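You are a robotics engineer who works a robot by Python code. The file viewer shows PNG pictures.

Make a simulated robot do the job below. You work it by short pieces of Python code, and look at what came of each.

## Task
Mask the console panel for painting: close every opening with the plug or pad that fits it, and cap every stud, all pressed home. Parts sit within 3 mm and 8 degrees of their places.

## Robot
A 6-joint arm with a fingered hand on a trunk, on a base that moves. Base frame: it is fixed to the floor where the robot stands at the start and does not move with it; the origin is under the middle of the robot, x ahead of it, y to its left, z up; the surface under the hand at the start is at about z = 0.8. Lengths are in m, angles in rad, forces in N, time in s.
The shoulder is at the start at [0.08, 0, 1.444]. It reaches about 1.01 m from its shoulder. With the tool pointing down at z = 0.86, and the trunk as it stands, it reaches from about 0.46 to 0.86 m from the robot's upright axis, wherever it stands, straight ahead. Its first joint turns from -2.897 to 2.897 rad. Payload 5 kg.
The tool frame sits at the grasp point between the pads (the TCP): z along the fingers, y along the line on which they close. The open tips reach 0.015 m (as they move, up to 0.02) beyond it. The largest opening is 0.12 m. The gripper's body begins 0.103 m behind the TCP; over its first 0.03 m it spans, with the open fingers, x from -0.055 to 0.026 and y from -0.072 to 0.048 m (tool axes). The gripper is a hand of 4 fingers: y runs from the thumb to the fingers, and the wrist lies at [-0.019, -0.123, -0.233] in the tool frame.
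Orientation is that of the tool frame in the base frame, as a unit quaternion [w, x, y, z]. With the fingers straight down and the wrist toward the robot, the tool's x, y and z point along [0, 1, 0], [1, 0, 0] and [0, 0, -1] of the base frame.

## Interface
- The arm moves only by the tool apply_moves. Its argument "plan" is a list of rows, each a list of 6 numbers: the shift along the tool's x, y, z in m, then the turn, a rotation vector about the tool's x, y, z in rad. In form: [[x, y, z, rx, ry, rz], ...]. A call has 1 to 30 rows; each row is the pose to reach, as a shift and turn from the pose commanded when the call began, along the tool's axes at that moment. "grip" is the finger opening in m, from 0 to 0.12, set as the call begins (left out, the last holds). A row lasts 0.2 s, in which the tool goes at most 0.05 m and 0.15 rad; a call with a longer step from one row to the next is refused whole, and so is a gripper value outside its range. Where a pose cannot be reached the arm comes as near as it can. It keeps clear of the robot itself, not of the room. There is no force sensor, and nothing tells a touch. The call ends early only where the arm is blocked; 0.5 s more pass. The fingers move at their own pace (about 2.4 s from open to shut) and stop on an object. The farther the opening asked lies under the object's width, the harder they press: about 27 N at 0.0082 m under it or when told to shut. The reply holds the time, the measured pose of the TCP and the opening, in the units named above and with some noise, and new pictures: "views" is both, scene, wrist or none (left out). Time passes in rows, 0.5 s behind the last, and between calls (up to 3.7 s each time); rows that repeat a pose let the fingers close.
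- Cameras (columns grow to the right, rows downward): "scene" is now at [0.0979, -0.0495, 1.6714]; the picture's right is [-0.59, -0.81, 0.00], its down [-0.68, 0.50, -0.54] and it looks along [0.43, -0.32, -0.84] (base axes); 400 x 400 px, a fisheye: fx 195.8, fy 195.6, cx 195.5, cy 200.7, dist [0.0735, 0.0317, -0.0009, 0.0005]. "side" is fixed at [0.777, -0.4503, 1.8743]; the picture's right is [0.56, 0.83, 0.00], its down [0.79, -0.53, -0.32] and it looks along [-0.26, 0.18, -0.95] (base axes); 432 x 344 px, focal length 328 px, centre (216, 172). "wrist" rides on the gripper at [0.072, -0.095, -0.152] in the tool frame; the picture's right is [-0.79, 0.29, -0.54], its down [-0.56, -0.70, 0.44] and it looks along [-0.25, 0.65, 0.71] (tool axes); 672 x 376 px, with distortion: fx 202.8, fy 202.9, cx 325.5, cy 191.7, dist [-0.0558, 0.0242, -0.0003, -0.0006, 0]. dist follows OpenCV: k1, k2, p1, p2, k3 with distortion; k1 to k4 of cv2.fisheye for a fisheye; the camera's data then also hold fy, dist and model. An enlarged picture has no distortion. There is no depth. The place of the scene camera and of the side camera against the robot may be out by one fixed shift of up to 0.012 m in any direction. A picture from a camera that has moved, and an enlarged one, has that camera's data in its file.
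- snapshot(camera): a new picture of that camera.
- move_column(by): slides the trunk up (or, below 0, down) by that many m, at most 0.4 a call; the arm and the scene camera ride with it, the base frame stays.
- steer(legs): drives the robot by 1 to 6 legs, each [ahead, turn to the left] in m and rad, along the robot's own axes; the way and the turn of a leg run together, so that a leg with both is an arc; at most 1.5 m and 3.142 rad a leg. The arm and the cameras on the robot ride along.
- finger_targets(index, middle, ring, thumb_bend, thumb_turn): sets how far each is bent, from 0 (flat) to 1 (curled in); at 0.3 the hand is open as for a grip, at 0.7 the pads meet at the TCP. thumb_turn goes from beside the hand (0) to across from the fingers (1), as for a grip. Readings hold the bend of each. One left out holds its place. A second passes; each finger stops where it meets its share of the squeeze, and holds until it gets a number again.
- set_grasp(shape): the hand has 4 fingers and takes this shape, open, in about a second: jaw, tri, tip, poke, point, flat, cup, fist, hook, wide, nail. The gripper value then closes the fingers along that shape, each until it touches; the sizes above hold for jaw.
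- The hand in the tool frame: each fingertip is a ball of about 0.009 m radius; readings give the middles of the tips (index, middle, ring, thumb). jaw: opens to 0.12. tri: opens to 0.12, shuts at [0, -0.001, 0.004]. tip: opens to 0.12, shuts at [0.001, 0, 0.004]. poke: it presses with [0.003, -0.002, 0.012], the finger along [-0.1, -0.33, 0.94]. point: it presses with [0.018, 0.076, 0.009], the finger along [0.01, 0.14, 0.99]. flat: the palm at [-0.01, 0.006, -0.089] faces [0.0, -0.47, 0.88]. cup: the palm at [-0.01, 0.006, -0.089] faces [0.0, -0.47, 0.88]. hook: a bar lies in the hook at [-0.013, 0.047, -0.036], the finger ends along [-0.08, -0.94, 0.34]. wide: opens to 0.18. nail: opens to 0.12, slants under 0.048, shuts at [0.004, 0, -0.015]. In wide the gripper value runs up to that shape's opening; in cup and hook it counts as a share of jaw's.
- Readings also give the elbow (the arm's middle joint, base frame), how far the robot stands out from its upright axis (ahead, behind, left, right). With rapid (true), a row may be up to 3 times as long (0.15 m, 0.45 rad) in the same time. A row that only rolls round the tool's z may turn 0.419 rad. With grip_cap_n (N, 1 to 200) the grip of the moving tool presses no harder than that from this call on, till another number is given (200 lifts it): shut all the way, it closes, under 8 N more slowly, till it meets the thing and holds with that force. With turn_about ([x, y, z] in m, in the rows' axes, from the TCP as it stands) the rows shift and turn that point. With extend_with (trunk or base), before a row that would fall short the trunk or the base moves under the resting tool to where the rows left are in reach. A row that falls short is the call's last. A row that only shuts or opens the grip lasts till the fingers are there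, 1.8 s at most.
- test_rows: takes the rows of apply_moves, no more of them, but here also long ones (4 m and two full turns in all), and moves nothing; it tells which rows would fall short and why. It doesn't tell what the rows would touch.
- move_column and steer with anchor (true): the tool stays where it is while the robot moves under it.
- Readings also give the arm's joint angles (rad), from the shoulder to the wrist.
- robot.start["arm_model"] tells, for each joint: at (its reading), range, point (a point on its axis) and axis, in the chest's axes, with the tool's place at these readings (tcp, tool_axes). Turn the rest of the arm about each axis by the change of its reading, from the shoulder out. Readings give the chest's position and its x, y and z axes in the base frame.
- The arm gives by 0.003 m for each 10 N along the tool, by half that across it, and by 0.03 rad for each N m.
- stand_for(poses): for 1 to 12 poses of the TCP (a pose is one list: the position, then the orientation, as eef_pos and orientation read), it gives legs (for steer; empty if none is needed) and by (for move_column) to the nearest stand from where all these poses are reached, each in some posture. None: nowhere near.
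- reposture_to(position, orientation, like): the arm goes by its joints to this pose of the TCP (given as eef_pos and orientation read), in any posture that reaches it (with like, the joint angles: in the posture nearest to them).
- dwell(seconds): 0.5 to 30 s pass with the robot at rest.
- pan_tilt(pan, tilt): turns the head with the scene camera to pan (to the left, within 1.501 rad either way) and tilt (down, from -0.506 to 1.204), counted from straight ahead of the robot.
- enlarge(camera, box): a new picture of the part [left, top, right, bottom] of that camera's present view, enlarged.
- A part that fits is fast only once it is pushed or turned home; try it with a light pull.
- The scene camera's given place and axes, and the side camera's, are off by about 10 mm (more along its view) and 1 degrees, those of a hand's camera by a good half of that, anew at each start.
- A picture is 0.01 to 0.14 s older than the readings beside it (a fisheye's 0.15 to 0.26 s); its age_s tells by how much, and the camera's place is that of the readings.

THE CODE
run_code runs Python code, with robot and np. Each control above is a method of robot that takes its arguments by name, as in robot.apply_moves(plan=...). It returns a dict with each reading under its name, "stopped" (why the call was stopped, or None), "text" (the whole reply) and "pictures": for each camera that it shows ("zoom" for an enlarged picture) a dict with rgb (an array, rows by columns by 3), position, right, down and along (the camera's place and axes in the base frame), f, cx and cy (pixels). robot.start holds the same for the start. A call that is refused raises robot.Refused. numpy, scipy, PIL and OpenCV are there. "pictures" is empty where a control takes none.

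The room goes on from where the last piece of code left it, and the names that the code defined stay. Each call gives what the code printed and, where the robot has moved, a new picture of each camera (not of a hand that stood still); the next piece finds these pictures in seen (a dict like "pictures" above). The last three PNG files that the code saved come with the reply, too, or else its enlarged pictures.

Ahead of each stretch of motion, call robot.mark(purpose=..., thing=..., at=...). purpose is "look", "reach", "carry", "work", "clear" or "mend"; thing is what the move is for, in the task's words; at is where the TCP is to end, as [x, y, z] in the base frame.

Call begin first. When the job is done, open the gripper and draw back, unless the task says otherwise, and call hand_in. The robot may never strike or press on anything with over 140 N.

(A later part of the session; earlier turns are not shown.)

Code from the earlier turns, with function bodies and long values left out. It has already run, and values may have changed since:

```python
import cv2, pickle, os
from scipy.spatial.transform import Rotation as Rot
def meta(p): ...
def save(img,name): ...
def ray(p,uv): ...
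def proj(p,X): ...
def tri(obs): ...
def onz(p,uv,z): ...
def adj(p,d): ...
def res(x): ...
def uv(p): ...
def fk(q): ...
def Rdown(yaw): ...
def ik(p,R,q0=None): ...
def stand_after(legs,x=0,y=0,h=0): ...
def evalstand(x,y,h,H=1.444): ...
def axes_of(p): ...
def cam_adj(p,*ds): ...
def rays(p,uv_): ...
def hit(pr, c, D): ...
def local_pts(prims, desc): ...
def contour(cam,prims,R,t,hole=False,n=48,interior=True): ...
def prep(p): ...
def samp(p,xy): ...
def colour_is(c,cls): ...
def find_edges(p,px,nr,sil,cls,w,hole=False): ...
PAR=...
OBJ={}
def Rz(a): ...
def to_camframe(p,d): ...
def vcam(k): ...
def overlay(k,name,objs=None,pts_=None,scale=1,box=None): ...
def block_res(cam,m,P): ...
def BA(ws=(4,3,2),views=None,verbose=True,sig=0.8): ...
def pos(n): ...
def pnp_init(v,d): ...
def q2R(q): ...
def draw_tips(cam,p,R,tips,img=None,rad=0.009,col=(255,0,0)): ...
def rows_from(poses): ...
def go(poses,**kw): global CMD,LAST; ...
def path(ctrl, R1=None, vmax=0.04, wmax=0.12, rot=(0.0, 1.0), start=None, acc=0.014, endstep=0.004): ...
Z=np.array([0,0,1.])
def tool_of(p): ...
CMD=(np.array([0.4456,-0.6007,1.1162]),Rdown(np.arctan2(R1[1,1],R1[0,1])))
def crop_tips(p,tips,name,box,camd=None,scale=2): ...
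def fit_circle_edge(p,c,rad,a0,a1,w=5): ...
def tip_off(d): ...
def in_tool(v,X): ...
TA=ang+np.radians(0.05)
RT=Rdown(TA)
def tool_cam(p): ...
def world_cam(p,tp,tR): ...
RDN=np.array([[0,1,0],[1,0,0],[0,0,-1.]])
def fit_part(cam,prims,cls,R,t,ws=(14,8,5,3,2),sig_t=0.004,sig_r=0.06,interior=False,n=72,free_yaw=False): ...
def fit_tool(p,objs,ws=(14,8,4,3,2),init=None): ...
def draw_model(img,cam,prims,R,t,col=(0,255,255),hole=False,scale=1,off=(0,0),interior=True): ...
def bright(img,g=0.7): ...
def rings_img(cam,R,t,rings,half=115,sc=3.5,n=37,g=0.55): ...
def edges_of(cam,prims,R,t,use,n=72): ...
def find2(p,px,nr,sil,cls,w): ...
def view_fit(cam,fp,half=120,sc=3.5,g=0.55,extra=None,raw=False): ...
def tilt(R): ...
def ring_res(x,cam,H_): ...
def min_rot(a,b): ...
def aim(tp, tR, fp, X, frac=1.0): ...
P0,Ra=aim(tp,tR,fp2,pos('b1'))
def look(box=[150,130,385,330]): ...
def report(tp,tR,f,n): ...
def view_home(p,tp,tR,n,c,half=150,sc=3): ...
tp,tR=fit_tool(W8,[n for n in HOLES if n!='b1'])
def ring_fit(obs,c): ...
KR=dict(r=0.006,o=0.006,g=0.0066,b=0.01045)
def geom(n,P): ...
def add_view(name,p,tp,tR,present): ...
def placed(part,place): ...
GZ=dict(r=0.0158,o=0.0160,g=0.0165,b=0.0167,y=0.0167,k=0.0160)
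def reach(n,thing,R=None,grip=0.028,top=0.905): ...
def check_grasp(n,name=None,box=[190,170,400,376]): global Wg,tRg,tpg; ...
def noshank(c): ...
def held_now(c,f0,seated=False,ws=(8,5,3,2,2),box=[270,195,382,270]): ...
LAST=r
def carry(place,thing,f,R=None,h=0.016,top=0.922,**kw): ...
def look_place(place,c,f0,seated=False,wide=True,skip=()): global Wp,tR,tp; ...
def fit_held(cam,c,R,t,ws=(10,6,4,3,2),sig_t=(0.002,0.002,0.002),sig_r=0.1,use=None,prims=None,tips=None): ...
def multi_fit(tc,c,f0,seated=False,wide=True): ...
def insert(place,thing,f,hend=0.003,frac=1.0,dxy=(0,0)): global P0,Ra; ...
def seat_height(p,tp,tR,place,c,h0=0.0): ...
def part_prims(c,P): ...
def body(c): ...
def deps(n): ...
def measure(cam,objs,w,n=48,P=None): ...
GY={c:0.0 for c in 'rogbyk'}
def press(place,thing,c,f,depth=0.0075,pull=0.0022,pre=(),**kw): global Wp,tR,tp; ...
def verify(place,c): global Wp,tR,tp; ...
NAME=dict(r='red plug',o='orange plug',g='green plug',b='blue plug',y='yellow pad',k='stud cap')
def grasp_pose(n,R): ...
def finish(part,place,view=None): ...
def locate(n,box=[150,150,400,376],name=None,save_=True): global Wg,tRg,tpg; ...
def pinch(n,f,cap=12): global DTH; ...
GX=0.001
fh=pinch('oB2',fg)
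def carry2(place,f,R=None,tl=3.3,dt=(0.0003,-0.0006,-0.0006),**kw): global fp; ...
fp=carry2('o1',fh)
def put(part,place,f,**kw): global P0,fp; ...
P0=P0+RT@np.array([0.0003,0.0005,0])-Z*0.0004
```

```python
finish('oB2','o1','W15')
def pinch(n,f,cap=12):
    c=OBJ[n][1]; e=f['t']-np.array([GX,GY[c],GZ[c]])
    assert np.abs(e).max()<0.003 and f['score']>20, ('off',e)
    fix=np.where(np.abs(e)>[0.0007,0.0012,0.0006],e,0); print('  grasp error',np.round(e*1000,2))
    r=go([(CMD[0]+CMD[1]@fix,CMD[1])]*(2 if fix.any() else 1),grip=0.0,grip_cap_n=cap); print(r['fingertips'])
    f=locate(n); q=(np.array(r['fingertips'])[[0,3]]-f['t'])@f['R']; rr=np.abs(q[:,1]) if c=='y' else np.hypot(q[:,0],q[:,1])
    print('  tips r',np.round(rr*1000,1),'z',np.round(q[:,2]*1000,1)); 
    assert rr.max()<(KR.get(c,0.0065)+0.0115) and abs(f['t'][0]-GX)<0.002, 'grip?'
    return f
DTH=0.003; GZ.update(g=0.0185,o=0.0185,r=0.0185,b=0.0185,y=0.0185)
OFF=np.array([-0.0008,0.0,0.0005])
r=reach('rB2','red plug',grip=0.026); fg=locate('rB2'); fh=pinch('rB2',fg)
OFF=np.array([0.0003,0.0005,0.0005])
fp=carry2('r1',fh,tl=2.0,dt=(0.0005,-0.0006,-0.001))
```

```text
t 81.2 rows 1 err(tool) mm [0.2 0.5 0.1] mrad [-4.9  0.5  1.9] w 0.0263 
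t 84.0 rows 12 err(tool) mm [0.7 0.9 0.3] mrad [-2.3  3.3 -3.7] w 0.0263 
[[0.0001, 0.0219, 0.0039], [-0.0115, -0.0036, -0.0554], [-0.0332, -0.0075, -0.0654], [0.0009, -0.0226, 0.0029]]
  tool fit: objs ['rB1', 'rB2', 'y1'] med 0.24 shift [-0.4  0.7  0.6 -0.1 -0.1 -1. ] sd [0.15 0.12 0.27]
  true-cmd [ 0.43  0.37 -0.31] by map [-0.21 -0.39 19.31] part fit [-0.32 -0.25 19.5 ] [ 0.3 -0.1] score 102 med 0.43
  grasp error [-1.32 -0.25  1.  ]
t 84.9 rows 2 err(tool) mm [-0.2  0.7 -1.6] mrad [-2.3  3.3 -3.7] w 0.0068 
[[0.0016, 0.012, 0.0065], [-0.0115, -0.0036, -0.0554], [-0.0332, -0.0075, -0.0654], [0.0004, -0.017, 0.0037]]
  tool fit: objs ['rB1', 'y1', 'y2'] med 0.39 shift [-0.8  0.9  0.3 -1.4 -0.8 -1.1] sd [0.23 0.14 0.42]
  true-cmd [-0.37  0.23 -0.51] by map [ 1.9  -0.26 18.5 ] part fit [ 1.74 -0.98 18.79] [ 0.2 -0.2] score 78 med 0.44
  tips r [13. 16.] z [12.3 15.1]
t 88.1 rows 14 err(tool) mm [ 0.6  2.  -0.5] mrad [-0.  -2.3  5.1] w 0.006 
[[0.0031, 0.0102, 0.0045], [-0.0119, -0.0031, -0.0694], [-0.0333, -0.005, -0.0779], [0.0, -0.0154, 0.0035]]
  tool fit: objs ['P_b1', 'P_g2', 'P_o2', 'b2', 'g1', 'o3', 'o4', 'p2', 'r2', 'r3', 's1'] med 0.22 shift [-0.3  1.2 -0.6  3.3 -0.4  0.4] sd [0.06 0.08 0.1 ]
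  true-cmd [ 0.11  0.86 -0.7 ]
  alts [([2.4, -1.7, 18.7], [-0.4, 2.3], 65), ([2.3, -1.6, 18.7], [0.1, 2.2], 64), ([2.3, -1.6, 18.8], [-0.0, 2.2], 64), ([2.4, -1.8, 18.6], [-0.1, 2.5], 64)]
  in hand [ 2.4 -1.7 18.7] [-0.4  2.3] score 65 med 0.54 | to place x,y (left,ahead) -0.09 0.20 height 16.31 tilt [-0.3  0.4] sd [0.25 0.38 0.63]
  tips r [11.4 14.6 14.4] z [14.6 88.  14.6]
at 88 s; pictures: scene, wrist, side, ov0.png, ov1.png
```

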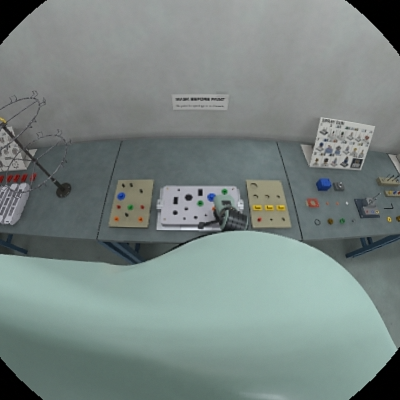

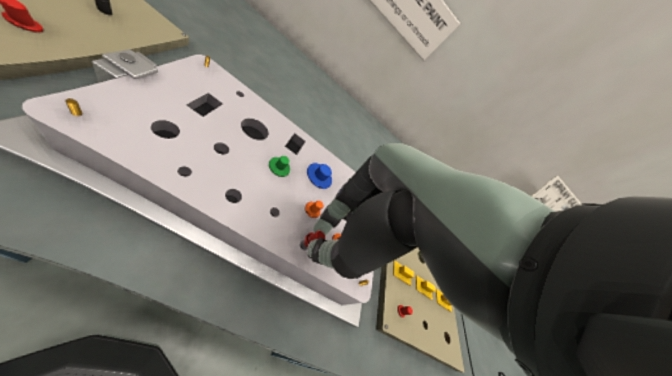

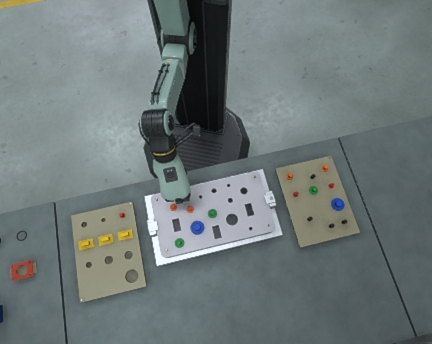

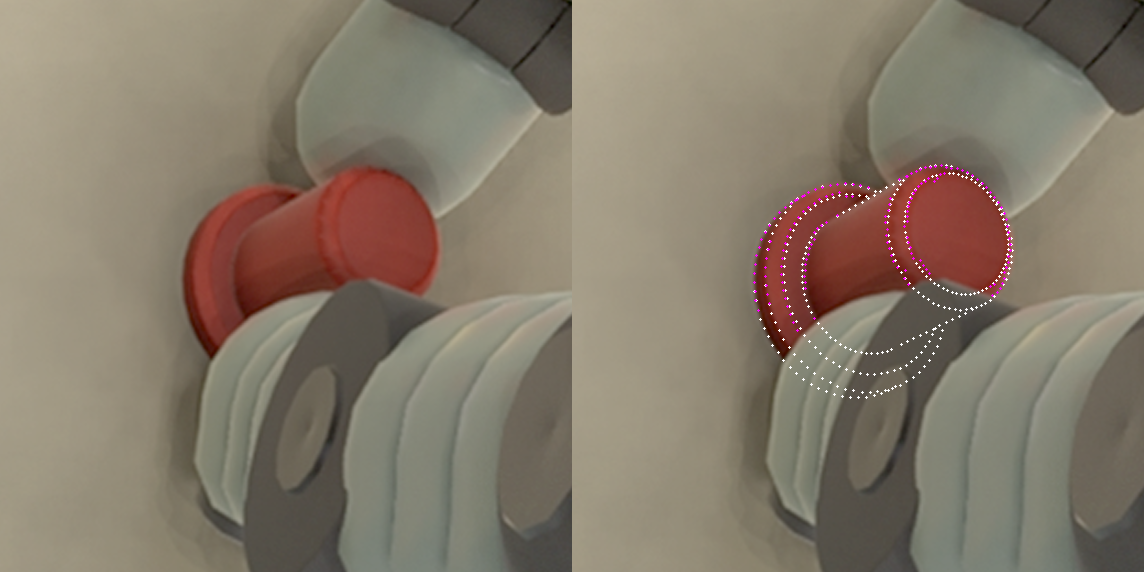

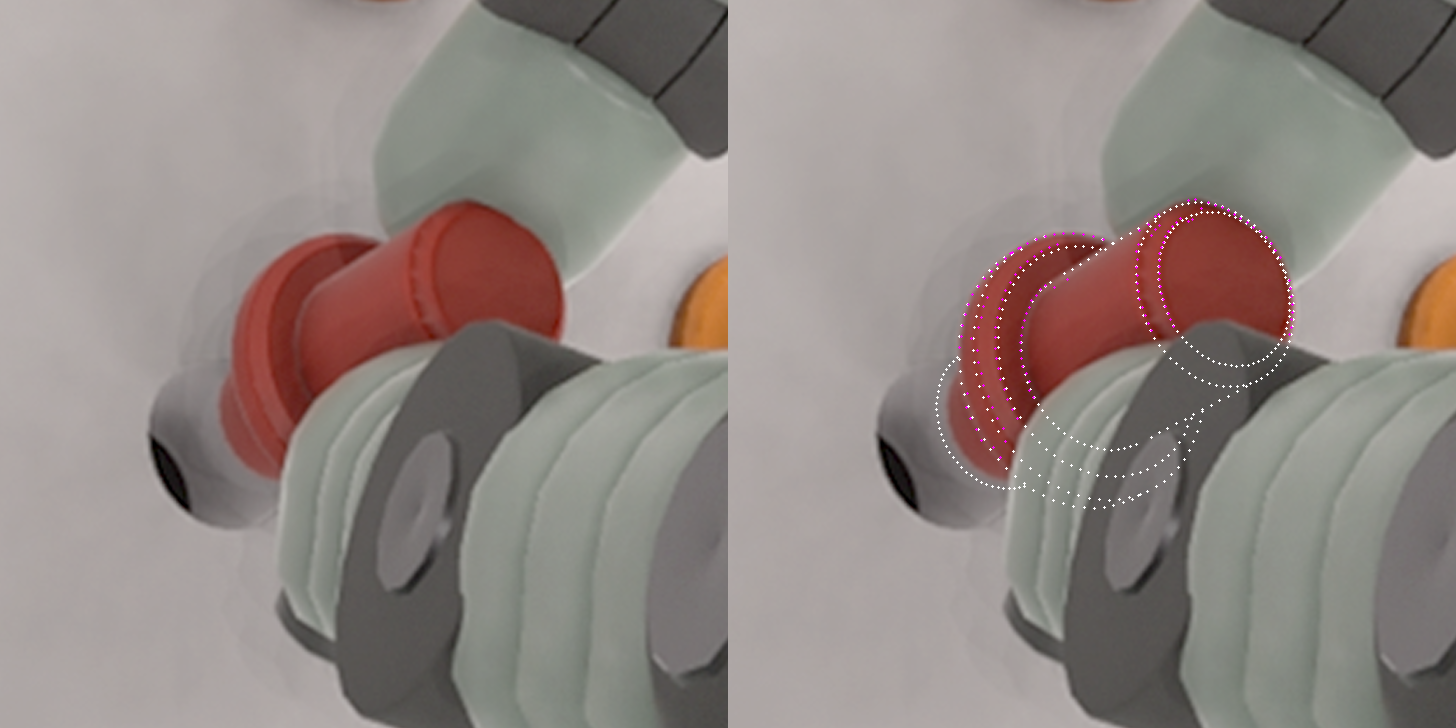

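```python
def put(part,place,f,**kw):
    global fp,P0
    c=f['c']; insert(place,NAME[c],f,hend=0.0035); fp=look_place(place,c,f,seated=True,wide=False)
    d=RT.T@(tp+tR@fp['t']-pos(place)); h=-d[2]
    os.replace('ov1.png','ov2.png')
    if h>0.0077 or np.hypot(d[0],d[1])>0.0012: print('NOT ENTERED?'); return None
    P0=P0-0.6*RT@np.array([d[0],d[1],0])
    return press(place,NAME[c],c,fp,**kw)
fs=put('rB2','r1',fp,pull=0.002)
```

```text
t 89.2 rows 4 err(tool) mm [ 0.7  2.4 -2.6] mrad [2.6 5.1 2.6] w 0.0063 
[[0.0031, 0.0102, 0.0045], [-0.0119, -0.0031, -0.0694], [-0.0333, -0.005, -0.0779], [0.0001, -0.0135, 0.0027]]
  tool fit: objs ['P_b1', 'P_g2', 'P_o2', 'b2', 'o3', 'o4', 'p2', 'r2', 'r3', 's1'] med 0.20 shift [ 0.4 -0.1  0.2  1.6 -1.8 -0. ] sd [0.06 0.07 0.1 ]
  true-cmd [ 0.59  1.27 -2.63]
  in hand [ 1.6 -1.  19.1] [2.2 2.6] score 64 med 0.47 | to place x,y (left,ahead) -0.16 1.14 height 5.05 tilt [2.3 0.5] sd [0.24 0.37 0.62]
  tips r [10.5 18.1 13.4] z [15.1 87.7 15.7]
t 90.6 rows 6 err(tool) mm [-0.   2.2  1.8] mrad [0.9 4.  2.6] w 0.0063 
[[0.0031, 0.0102, 0.0045], [-0.0119, -0.0031, -0.0694], [-0.0333, -0.005, -0.0779], [0.0, -0.0153, 0.0025]]
  tool fit: objs ['P_b1', 'P_g2', 'P_o2', 'o3', 'o4', 'p2', 'r2', 'r3', 's1'] med 0.22 shift [0.  2.  0.4 1.9 0.1 1. ] sd [0.06 0.07 0.1 ]
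  true-cmd [0.07 1.57 2.07]
  SEAT r1 height -0.44 mm score 58 med 0.64
  seated in tool [ 2.3  -1.64 18.34]
at 91 s; pictures: scene, wrist, side, ov2.png, ov1.png
```

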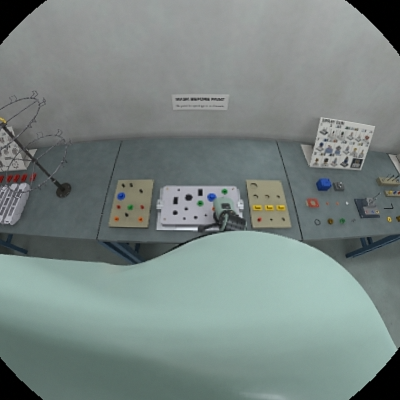

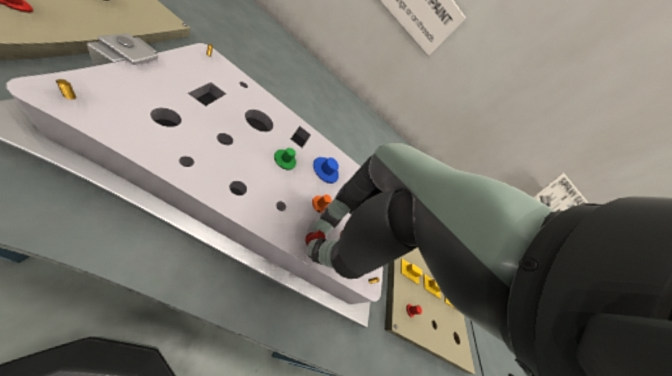

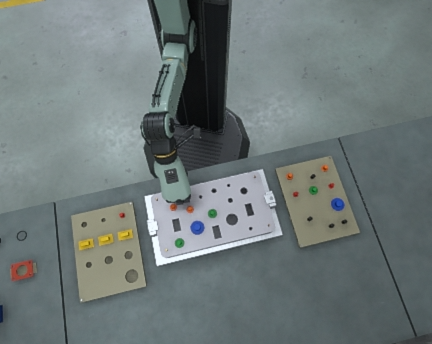

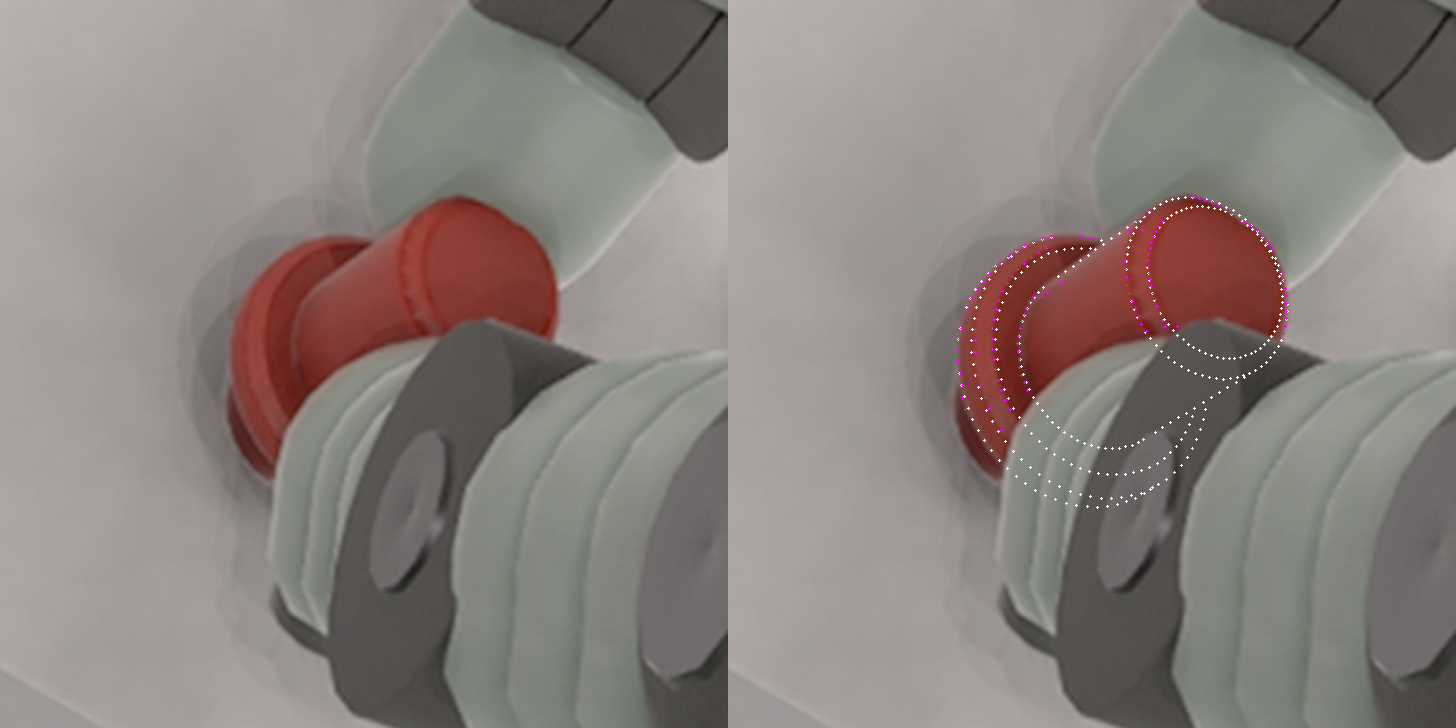

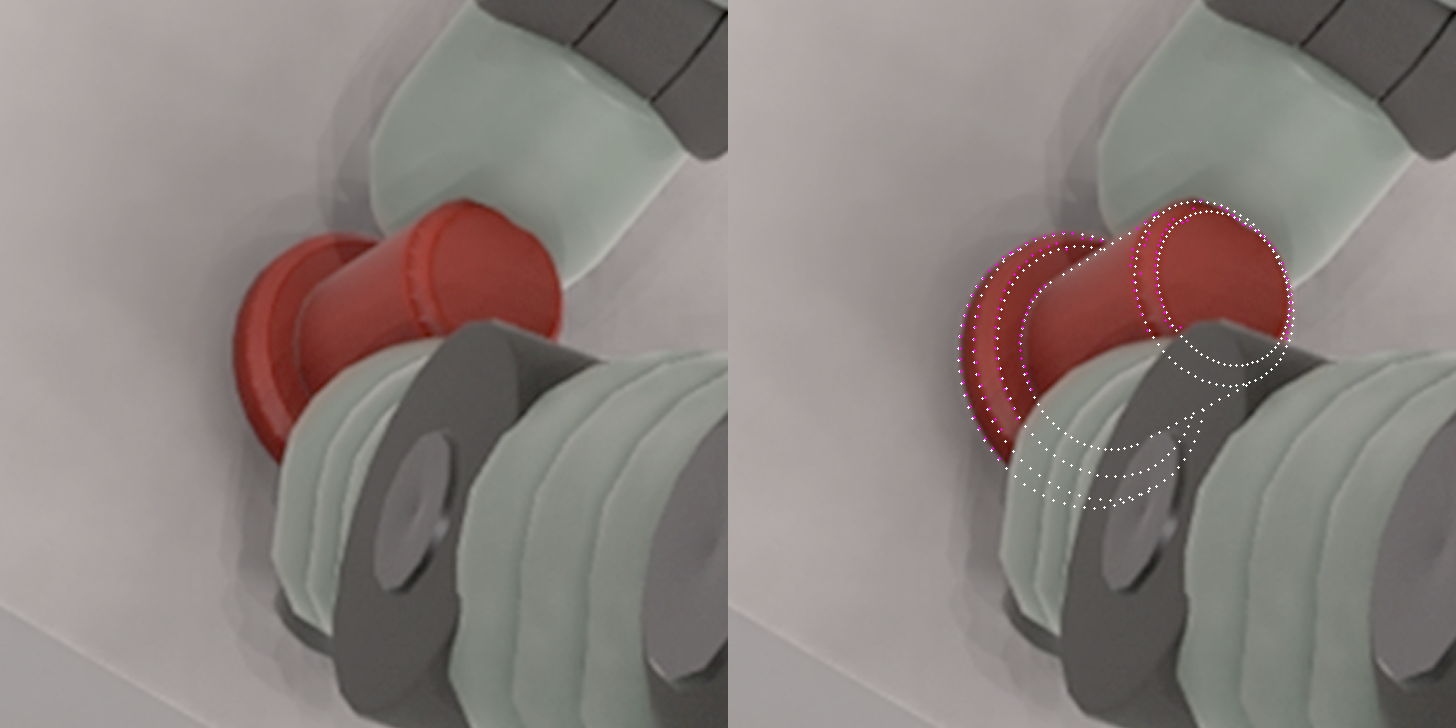

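```python
finish('rB2','r1','W16')
def pinch(n,f,cap=12):
    c=OBJ[n][1]; e=f['t']-np.array([GX,GY[c],GZ[c]])
    assert np.abs(e).max()<0.003 and f['score']>20, ('off',e)
    fix=np.where(np.abs(e)>[0.001,0.0015,0.0007],e*0.75,0); print('  grasp error',np.round(e*1000,2))
    r=go([(CMD[0]+CMD[1]@fix,CMD[1])]*(2 if fix.any() else 1),grip=0.0,grip_cap_n=cap); print(r['fingertips'])
    f=locate(n); q=(np.array(r['fingertips'])[[0,3]]-f['t'])@f['R']; rr=np.abs(q[:,1]) if c=='y' else np.hypot(q[:,0],q[:,1])
    print('  tips r',np.round(rr*1000,1),'z',np.round(q[:,2]*1000,1)); 
    assert rr.max()<(KR.get(c,0.0065)+0.0115) and abs(f['t'][0]-GX)<0.002, 'grip?'
    return f
OFF=np.array([-0.0003,0.0003,0.0002])
r=reach('rB1','red plug',grip=0.026); fg=locate('rB1'); fh=pinch('rB1',fg)
OFF=np.array([0.0003,0.0009,0.0])
fp=carry2('r2',fh,tl=2.0,dt=(0.0005,-0.0006,-0.0005))
```

```text
t 92.3 rows 1 err(tool) mm [1.3 1.  0.7] mrad [0.9 4.  2.6] w 0.0236 
t 95.2 rows 12 err(tool) mm [0.3 0.2 0.8] mrad [-2.3  3.3 -3.7] w 0.0235 
[[0.0015, 0.0219, 0.0049], [-0.0108, -0.0042, -0.0564], [-0.0328, -0.0074, -0.0662], [-0.0001, -0.0227, 0.004]]
  tool fit: objs ['rB1', 's1', 'y1'] med 0.35 shift [-0.5  1.4  1.2 -2.2 -1.7 -0.3] sd [0.13 0.06 0.16]
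  true-cmd [-0.16 -0.1   0.24] by map [ 0.89  0.36 18.45] part fit [ 0.65  0.54 18.63] [ 0.3 -0. ] score 113 med 0.40
  grasp error [-0.35  0.54  0.13]
t 96.7 rows 1 err(tool) mm [0.3 0.3 0.8] mrad [-2.3  3.3 -3.7] w 0.0052 
[[0.0034, 0.0117, 0.0052], [-0.0111, -0.0035, -0.0634], [-0.0345, -0.0075, -0.072], [0.0003, -0.0136, 0.0043]]
  tool fit: objs ['s1', 'y1'] med 0.26 shift [-0.7  1.3  1.4 -1.5 -0.9  0.6] sd [0.24 0.09 0.34]
  true-cmd [-0.24 -0.2   0.11] by map [ 0.97  0.47 18.59] part fit [ 0.82  0.66 18.47] [0.1 0.6] score 69 med 0.42
  tips r [11.2 14.4] z [13.4 14. ]
t 99.8 rows 14 err(tool) mm [ 0.   0.9 -0.3] mrad [ 6.1 -0.4  0.7] w 0.0074 
[[0.003, 0.0107, 0.005], [-0.0109, -0.0027, -0.0692], [-0.0331, -0.005, -0.0764], [0.0, -0.0141, 0.0033]]
  tool fit: objs ['P_g2', 'P_o1', 'P_r1', 'b2', 'g1', 'o3', 'o4', 'p2', 'p3', 'r3'] med 0.19 shift [ 0.9 -0.3  0.4  0.7 -0.7 -0.4] sd [0.06 0.07 0.11]
  true-cmd [ 0.27  0.62 -0.39]
  alts [([1.7, -0.8, 17.1], [-0.2, 3.9], 71), ([1.5, -0.7, 17.3], [-0.2, 3.8], 69), ([1.7, -0.8, 17.1], [-0.4, 3.8], 68), ([1.6, -0.7, 17.2], [-0.1, 3.7], 67)]
  in hand [ 1.7 -0.8 17.1] [-0.2  3.9] score 71 med 0.37 | to place x,y (left,ahead) 0.29 -1.30 height 17.21 tilt [-0.2  2.2] sd [0.24 0.37 0.6 ]
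  tips r [10.8 14.4 14.3] z [12.8 86.  12.9]
at 100 s; pictures: scene, wrist, side, ov0.png, ov1.png
```

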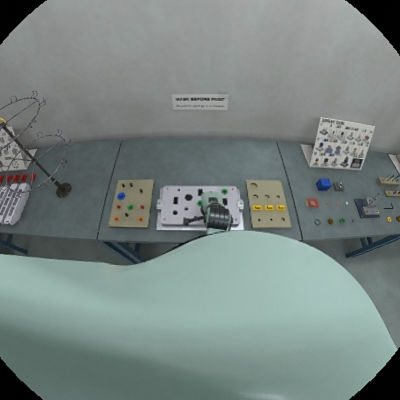

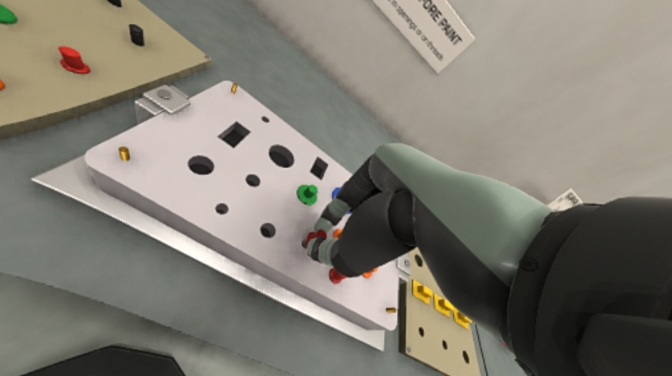

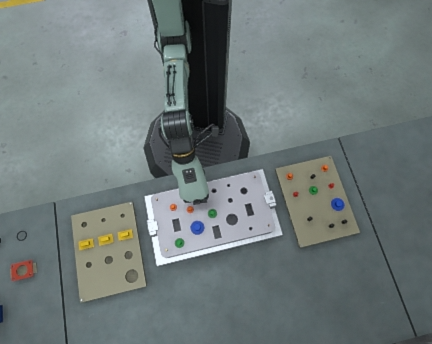

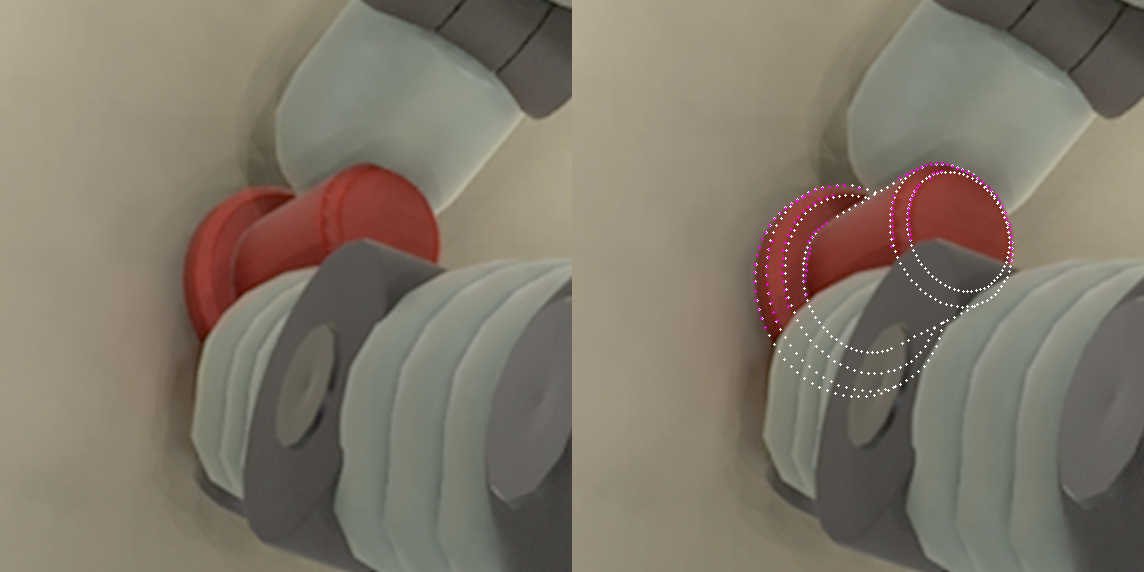

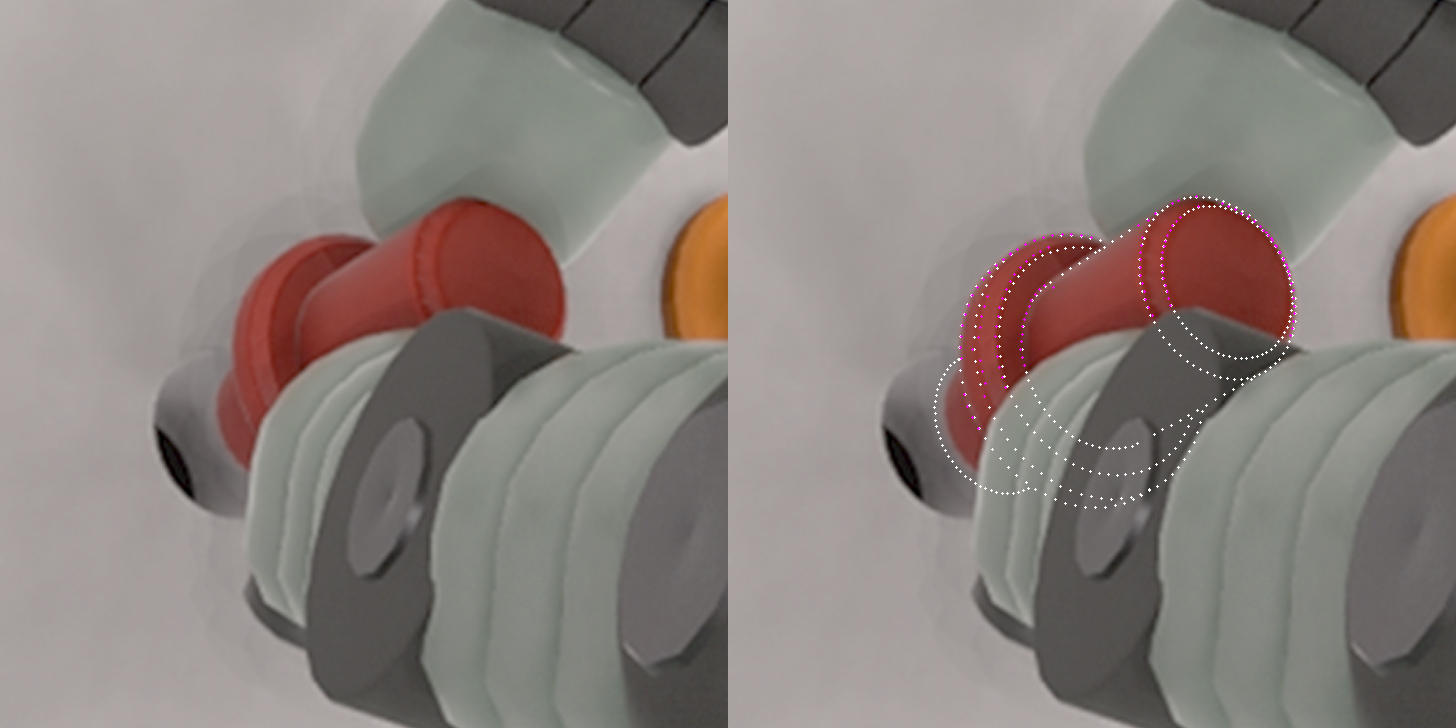

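```python
def put(part,place,f,frac=1.0,**kw):
    global fp,P0
    c=f['c']; insert(place,NAME[c],f,hend=0.0035,frac=frac); fp=look_place(place,c,f,seated=True,wide=False)
    d=RT.T@(tp+tR@fp['t']-pos(place)); h=-d[2]
    os.replace('ov1.png','ov2.png')
    if h>0.0077 or np.hypot(d[0],d[1])>0.0012: print('NOT ENTERED?'); return None
    P0=P0-0.4*RT@np.array([d[0],d[1],0])
    return press(place,NAME[c],c,fp,**kw)
fs=put('rB1','r2',fp,frac=0.3,pull=0.002)
```

```text
t 100.9 rows 4 err(tool) mm [ 0.2  1.3 -3.2] mrad [-1.2 -0.4 -0.4] w 0.0073 
[[0.003, 0.0107, 0.005], [-0.0109, -0.0027, -0.0692], [-0.0331, -0.005, -0.0764], [0.0011, -0.0129, 0.0023]]
  tool fit: objs ['P_g2', 'P_o1', 'P_r1', 'b2', 'g1', 'o3', 'o4', 'p2', 'p3', 'r3'] med 0.19 shift [ 0.7  0.9  0.   2.8 -1.4 -0.1] sd [0.06 0.06 0.1 ]
  true-cmd [-0.34  1.01 -2.29]
  in hand [ 1.7 -0.7 17. ] [-1.4  5.6] score 72 med 0.39 | to place x,y (left,ahead) -0.48 0.63 height 5.48 tilt [-1.4  2.7] sd [0.23 0.35 0.55]
  tips r [10.3 14.8 13.5] z [13.  85.9 13.5]
t 102.3 rows 6 err(tool) mm [-0.7 -0.2  1.2] mrad [0.4 0.8 0.8] w 0.0076 
[[0.002, 0.0122, 0.0048], [-0.0109, -0.0027, -0.0692], [-0.0331, -0.005, -0.0764], [0.0011, -0.0129, 0.0023]]
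  tool fit: objs ['P_g2', 'b2', 'g1', 'o3', 'o4', 'p2', 'p3', 'r3'] med 0.16 shift [ 0.3  0.7  0.5  0.4 -0.3 -0.4] sd [0.09 0.07 0.19]
  true-cmd [-0.42  0.96  1.36]
  SEAT r2 height 1.00 mm score 62 med 0.44
  seated in tool [ 2.12 -0.98 16.33]
at 102 s; pictures: scene, wrist, side, ov2.png, ov1.png
```

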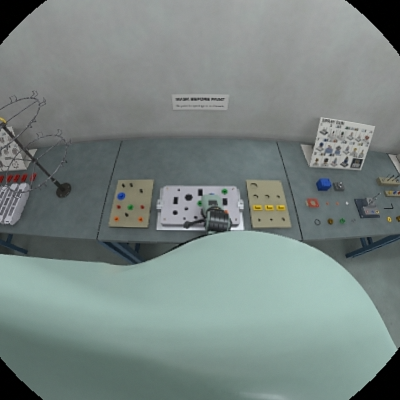

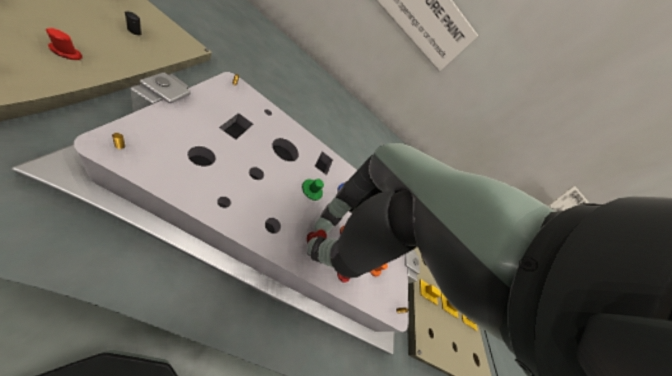

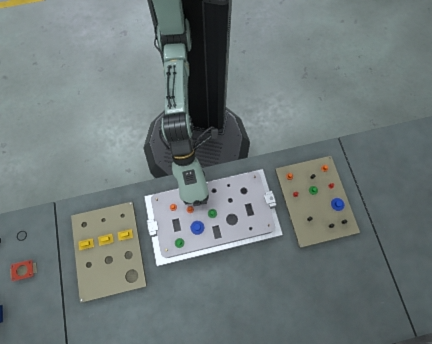

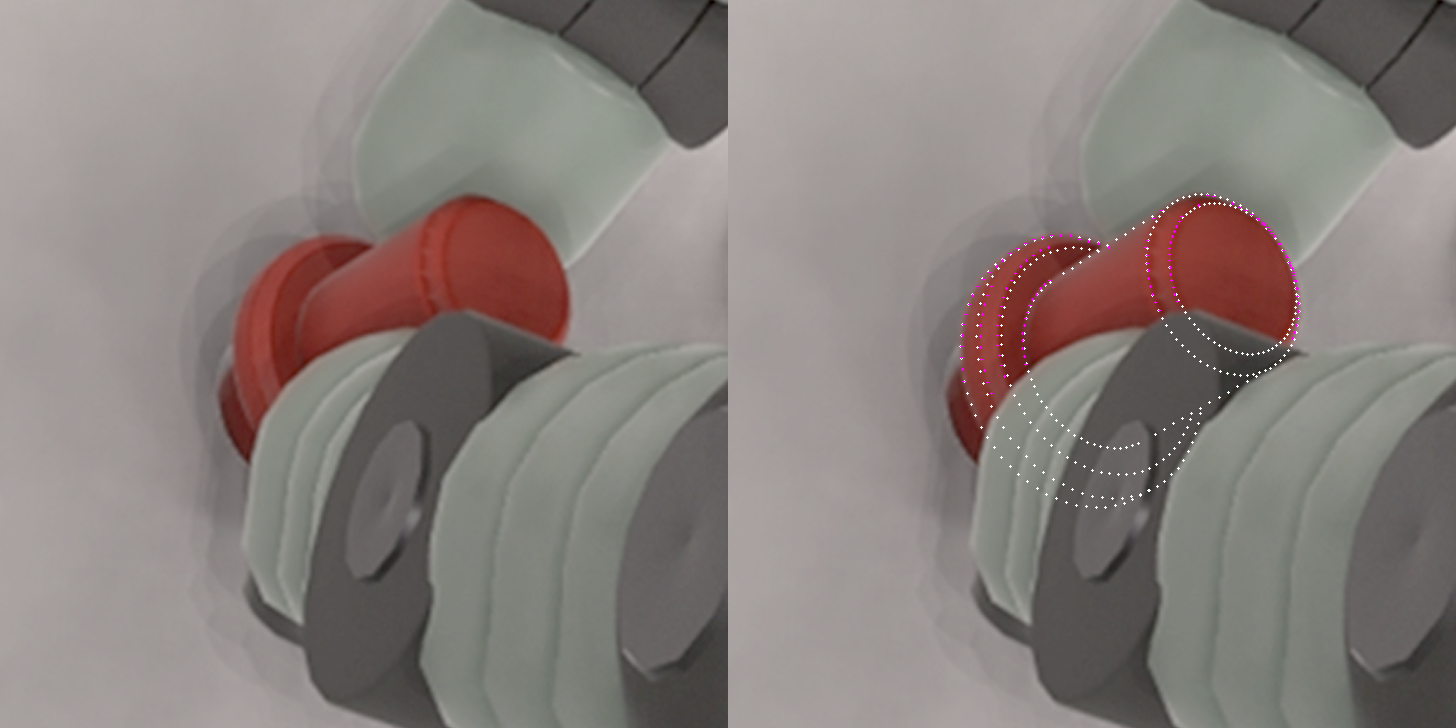

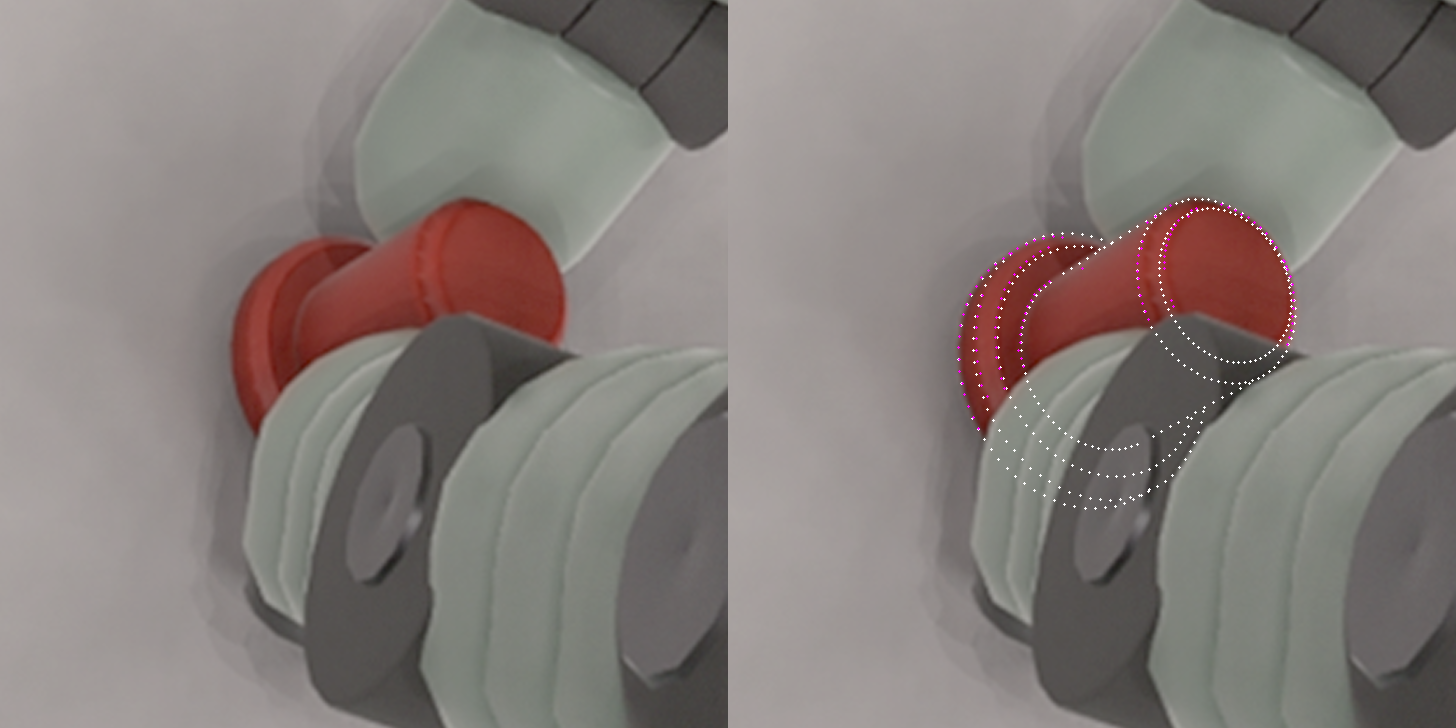

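```python
cam=world_cam(Wp,tp,tR)
for h in (0,0.001,0.002):
    f=fit_held(cam,'r',RT@RDN,pos('r2')+Z*h,ws=(6,4,2,2),sig_t=[0.0002,0.0002,0.004],sig_r=0.05,prims=noshank('r')); print(RT.T@(f['t']-pos('r2'))*1000,tilt(RT.T@f['R']),f['score'],f['med'])
for n in ['r1','o1','o2','g2']:
    c=n[0]
    try:
        f=fit_held(cam,c,RT@RDN,pos(n),ws=(6,4,2,2),sig_t=[0.0002,0.0002,0.004],sig_r=0.05,prims=noshank(c)); print(n,RT.T@(f['t']-pos(n))*1000,tilt(RT.T@f['R']),f['score'],f['med'])
    except Exception as e: print(n,e)
for nm,tpv in zip(['index','middle','ring','thumb'],LAST['fingertips']): print(nm,(tp+tR@np.array(tpv))[2]-PAR['zp'])
```

```text
[-0.035   0.0289 -0.567 ] [-1.059   1.8969] 68.48284884951886 0.3564820621007134
[-0.0328  0.0262 -0.5723] [-1.0799  1.8679] 69.89422803897585 0.3690512384319805
[-0.0309  0.0234 -0.5813] [-1.0708  1.8489] 69.4007202061937 0.36649572841618094
r1 [0.0772 0.1087 0.1644] [0.7498 0.4118] 51.37283434598412 0.13433312695711727
o1 [0.0354 0.0446 0.0445] [-0.2449  0.5753] 66.40407240834413 0.12064004082093839
o2 [ 0.0307  0.0215 -0.0412] [-0.0499 -0.1436] 20.19019194846694 0.11431649246282452
g2 [-0.0098  0.1095  0.0552] [-0.2234  0.5155] 171.30350343544572 0.3398097285606082
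index 0.013134805505345182
middle 0.08635089558491915
ring 0.09343075254170397
thumb 0.014452987762319403
at 102 s; pictures: none, as the robot has not moved
```

```python
def seat_height(p,tp,tR,place,c,h0=0.0):
    cam=world_cam(p,tp,tR); out=[]
    for h in (h0,h0+0.002):
        out.append(fit_held(cam,c,geom(place,PAR)[1],pos(place)+Z*h,ws=(6,4,2,2),sig_t=[0.0002,0.0002,0.004],sig_r=0.03,prims=noshank(c)))
    f=max(out,key=lambda q:q['score']); print('  SEAT %s height %.2f mm tilt'%(place,(f['t'][2]-PAR['zp'])*1000),np.round(tilt(RT.T@f['R']),1),'score %.0f med %.2f'%(f['score'],f['med'])); return f
def repress(place,c,h,up=0.0022):
    global P0
    zero=CMD[0]+Z*(tp-CMD[0])[2]
    robot.mark(purpose='mend',thing=NAME[c],at=list(map(float,zero)))
    go([(zero,Ra),(zero+Z*0.0005,Ra),(zero+Z*up,Ra)],grip=0.019); r=go([CMD],grip=0.0); print(r['fingertips'])
    P0=CMD[0]-Z*(h+0.0003)
    return press(place,NAME[c],c,None,pull=0.002)
fs=repress('r2','r',0.0006)
```

```text
t 103.4 rows 3 err(tool) mm [-0.1  0.3 -1.6] mrad [-2.4  1.3 -0.3] w 0.0173 
t 104.5 rows 1 err(tool) mm [ 0.1 -0.2 -1.3] mrad [-0.7  2.4 -0.3] w 0.0078 
[[0.0027, 0.0121, 0.0052], [-0.0109, -0.0051, -0.0583], [-0.0329, -0.0081, -0.0677], [0.0006, -0.0137, 0.0031]]
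t 106.0 rows 6 err(tool) mm [ 0.3 -0.2  0.1] mrad [-0.7  2.4 -0.3] w 0.0061 
[[0.0027, 0.0121, 0.0052], [-0.0106, -0.002, -0.0688], [-0.0334, -0.0046, -0.0776], [0.0006, -0.0137, 0.0031]]
  tool fit: objs ['P_g2', 'P_o1', 'b2', 'g1', 'o3', 'o4', 'p2', 'p3', 'r3'] med 0.15 shift [-0.4  0.7  0.2  0.6 -1.5  0.5] sd [0.07 0.06 0.13]
  true-cmd [-0.19  0.7   0.87]
  SEAT r2 height -0.10 mm tilt [-0.1  0. ] score 70 med 0.30
  seated in tool [ 1.84 -0.91 19.87]
at 106 s; pictures: scene, wrist, side, ov1.png
```

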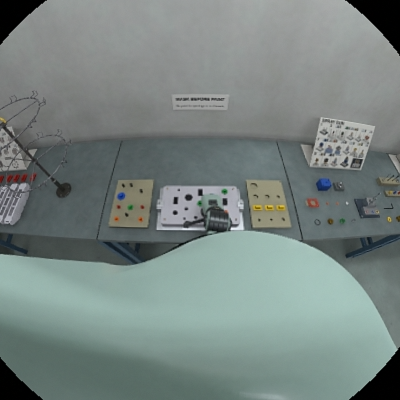

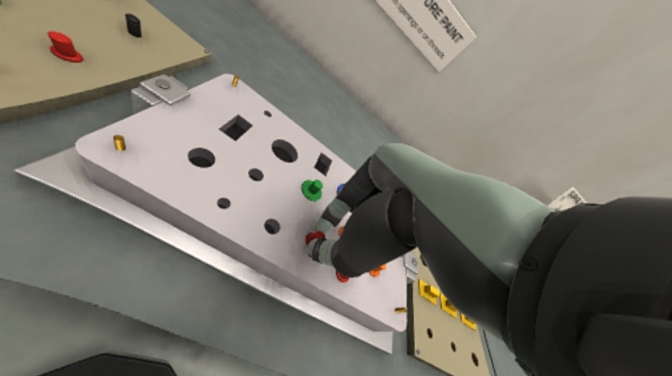

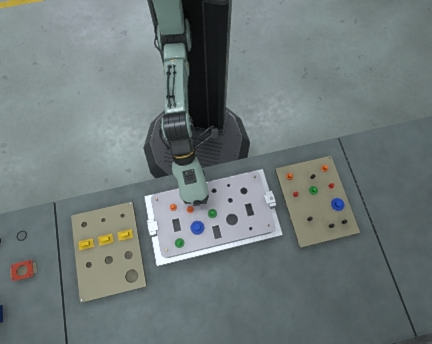

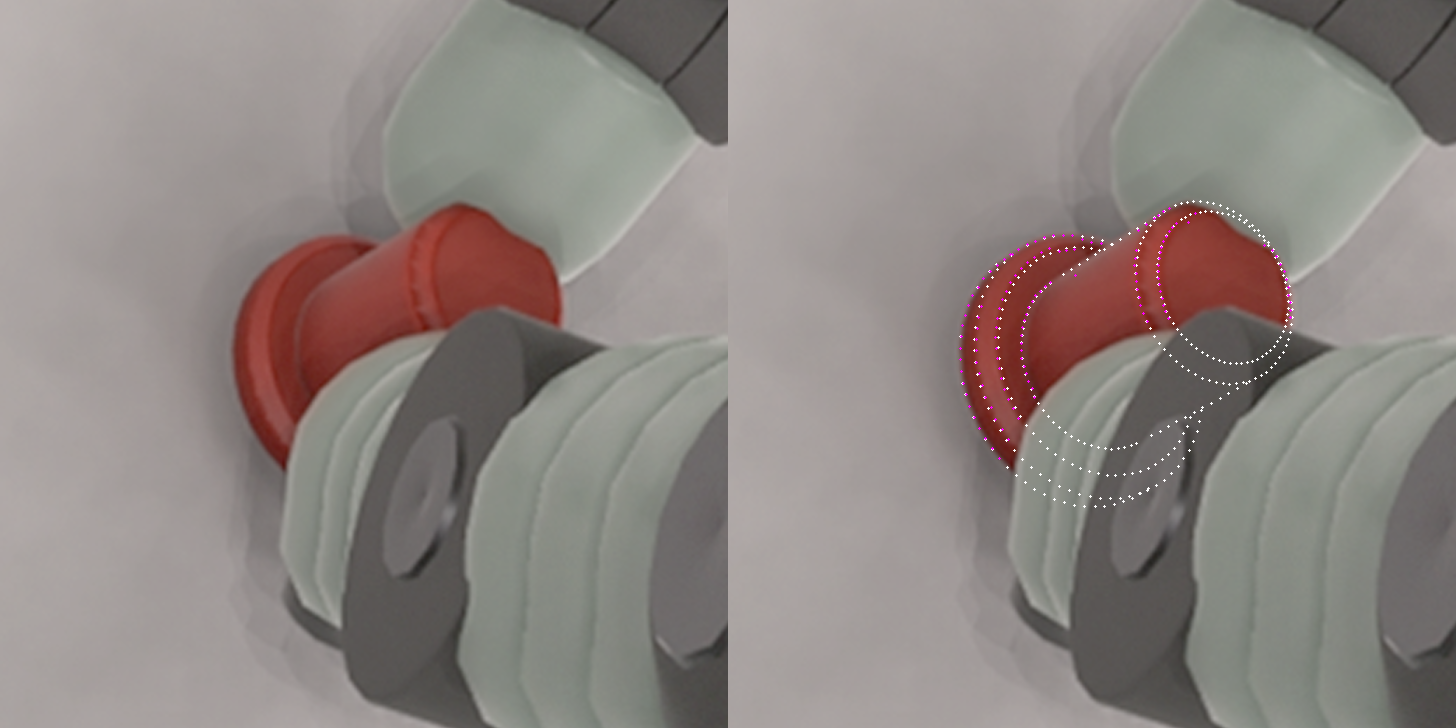

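```python
finish('rB1','r2','W17')
BA(ws=(3,2),verbose=True)
hb=-0.801; Rb=Rz(hb); cb=np.array([0.123,-0.128,1.444])
for n in ['p1','p2','p3']:
  for yaw in (-1,1):
    out=[]
    for z in (0.87,0.888,0.912):
        q,e=ik(Rb.T@(np.array([*pos(n)[:2],z])-cb),Rb.T@Rdown(TA+yaw*np.pi/2)); out.append((round(q[5],2),round(e,4)))
    t_=robot.test_rows(plan=rows_from([(np.array([*pos(n)[:2],0.905]),Rdown(TA+yaw*np.pi/2))]))['text']
    print(n,yaw,out,q,t_.split('\n')[0])
```

```text
{'S0': (25, 0.17), 'C0': (38, 0.13), 'W0': (26, 0.13), 'W1': (21, 0.13), 'C1': (38, 0.14), 'W2': (6, 0.22), 'W4': (11, 0.13), 'W8': (10, 0.15), 'W9': (5, 0.17), 'W11': (9, 0.13), 'W12': (4, 0.21), 'W13': (5, 0.16), 'W14': (11, 0.18), 'W15': (11, 0.19), 'W16': (9, 0.15), 'W17': (9, 0.13)}
{'zp': np.float64(851.11), 'zt': np.float64(813.15), 'tf': np.float64(0.02), 'hr': np.float64(6.03), 'ho': np.float64(8.52), 'hg': np.float64(12.01), 'hb': np.float64(18.97), 'ha': np.float64(20.02), 'hw': np.float64(11.04), 'fr': np.float64(9.14), 'fo': np.float64(11.76), 'fg': np.float64(15.25), 'fb': np.float64(22.31), 'fa': np.float64(22.78), 'fw': np.float64(13.93), 'kr': np.float64(5.94), 'ko': np.float64(5.92), 'kg': np.float64(6.49), 'kb': np.float64(10.37), 'ka': np.float64(11.38), 'kw': np.float64(4.93), 'kh': np.float64(16.22), 'sr': np.float64(2.92), 'sh': np.float64(12.46), 'cr': np.float64(6.35), 'ch': np.float64(18.63), 'y0': np.float64(2.5), 'y1': np.float64(2.5)}
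sd mm zp,x,y [1.0328 0.6648 0.7339]
side [4.9216 4.4448 5.9004 1.5642 1.8823 6.24  ] [1.1614 1.9709 0.8602 1.5366 1.0085 0.9635]
scene [ -4.6783  -0.1943   2.9772  26.4067  -7.1518 -12.6489] [1.6299 1.674  1.8776 2.2587 2.2279 2.2685]
wrist [  1.7925  -4.3288 -20.4259   1.6658  12.933   -7.476 ] [0.369  0.4089 1.2684 0.8086 0.737  0.8355]
S0 [0. 0. 0. 0. 0. 0.]
C0 [-0.1001  0.4986  0.0685  0.6638 -0.415  -1.1436]
W0 [-0.0972 -0.0482 -0.6283 -1.4709 -0.1903 -1.9314]
W1 [ 0.0296 -0.4807  0.0514  0.2864  0.0755  0.0847]
C1 [-0.0295 -0.5044 -0.0209  0.3925  0.1289  0.6376]
W2 [-0.6425  0.6444 -0.2709  0.8163 -1.3809 -0.2278]
W4 [-0.0234 -0.8158  0.5022  0.8122  1.7778 -0.4114]
W8 [ 0.0824  0.2752 -0.0406  0.0805  0.5973  0.3531]
W9 [ 0.0943  0.324   0.5723 -0.5024 -0.2213 -0.4277]
W11 [ 0.8104 -0.0495  0.415  -1.0269  1.4382  0.6042]
W12 [ 0.2429  0.2641  0.7301 -0.4773  1.3341  1.0443]
W13 [ 0.9232 -0.2313  0.0437  1.2336  0.7223  0.8935]
W14 [ 0.5714  0.2585  0.5121  0.0411 -0.9404 -0.4477]
W15 [-1.0853 -0.0835 -0.2936 -0.5397 -1.4878 -0.3817]
W16 [-0.8761 -0.6219 -1.1085  0.1719 -1.5569  0.1214]
W17 [-0.2304  0.3689 -0.5665  0.9081 -0.1843  0.5181]
p1 -1 [(np.float64(-1.8), np.float64(0.0)), (np.float64(-1.84), np.float64(0.0)), (np.float64(-1.89), np.float64(0.0))] [-0.4653  0.1956  0.      1.7629 -0.6872 -1.8946  1.3516] every row is in reach
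p1 1 [(np.float64(-1.97), np.float64(0.0)), (np.float64(-2.01), np.float64(0.0008)), (np.float64(-2.01), np.float64(0.0168))] [ 0.0065  0.4116  0.      1.4136  0.6591 -2.0071 -1.767 ] would fall short: row 1 (row 1: joint 5 at its end (1 is at the shoulder); short by 0.007 m and 0.087 rad; the last pose is in reach with the trunk moved by 0.05 m; with extend_with the robot looks for a place from which the rows are in reach)
p2 -1 [(np.float64(-1.88), np.float64(0.0)), (np.float64(-1.92), np.float64(0.0)), (np.float64(-1.97), np.float64(0.0))] [-0.6911  0.3544  0.      1.5335 -0.6858 -1.975   1.5747] every row is in reach
p2 1 [(np.float64(-1.82), np.float64(0.0)), (np.float64(-1.86), np.float64(0.0)), (np.float64(-1.91), np.float64(0.0))] [-0.2217  0.4432  0.      1.3938  0.6737 -1.9112 -1.5768] every row is in reach
p3 -1 [(np.float64(-2.01), np.float64(0.0054)), (np.float64(-2.01), np.float64(0.0171)), (np.float64(-2.01), np.float64(0.0322))] [-0.9232  0.3272  0.      1.5146 -0.6604 -2.0071  1.7934] would fall short: row 1 (row 1: joint 5 at its end (1 is at the shoulder); short by 0.019 m and 0.175 rad; the last pose is in reach with the trunk moved by 0.05 m; with extend_with the robot looks for a place from which the rows are in reach)
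p3 1 [(np.float64(-1.75), np.float64(0.0)), (np.float64(-1.79), np.float64(0.0)), (np.float64(-1.84), np.float64(0.0))] [-0.4352  0.301   0.      1.614   0.6754 -1.8444 -1.3591] every row is in reach
at 106 s; pictures: scene, wrist, side
```

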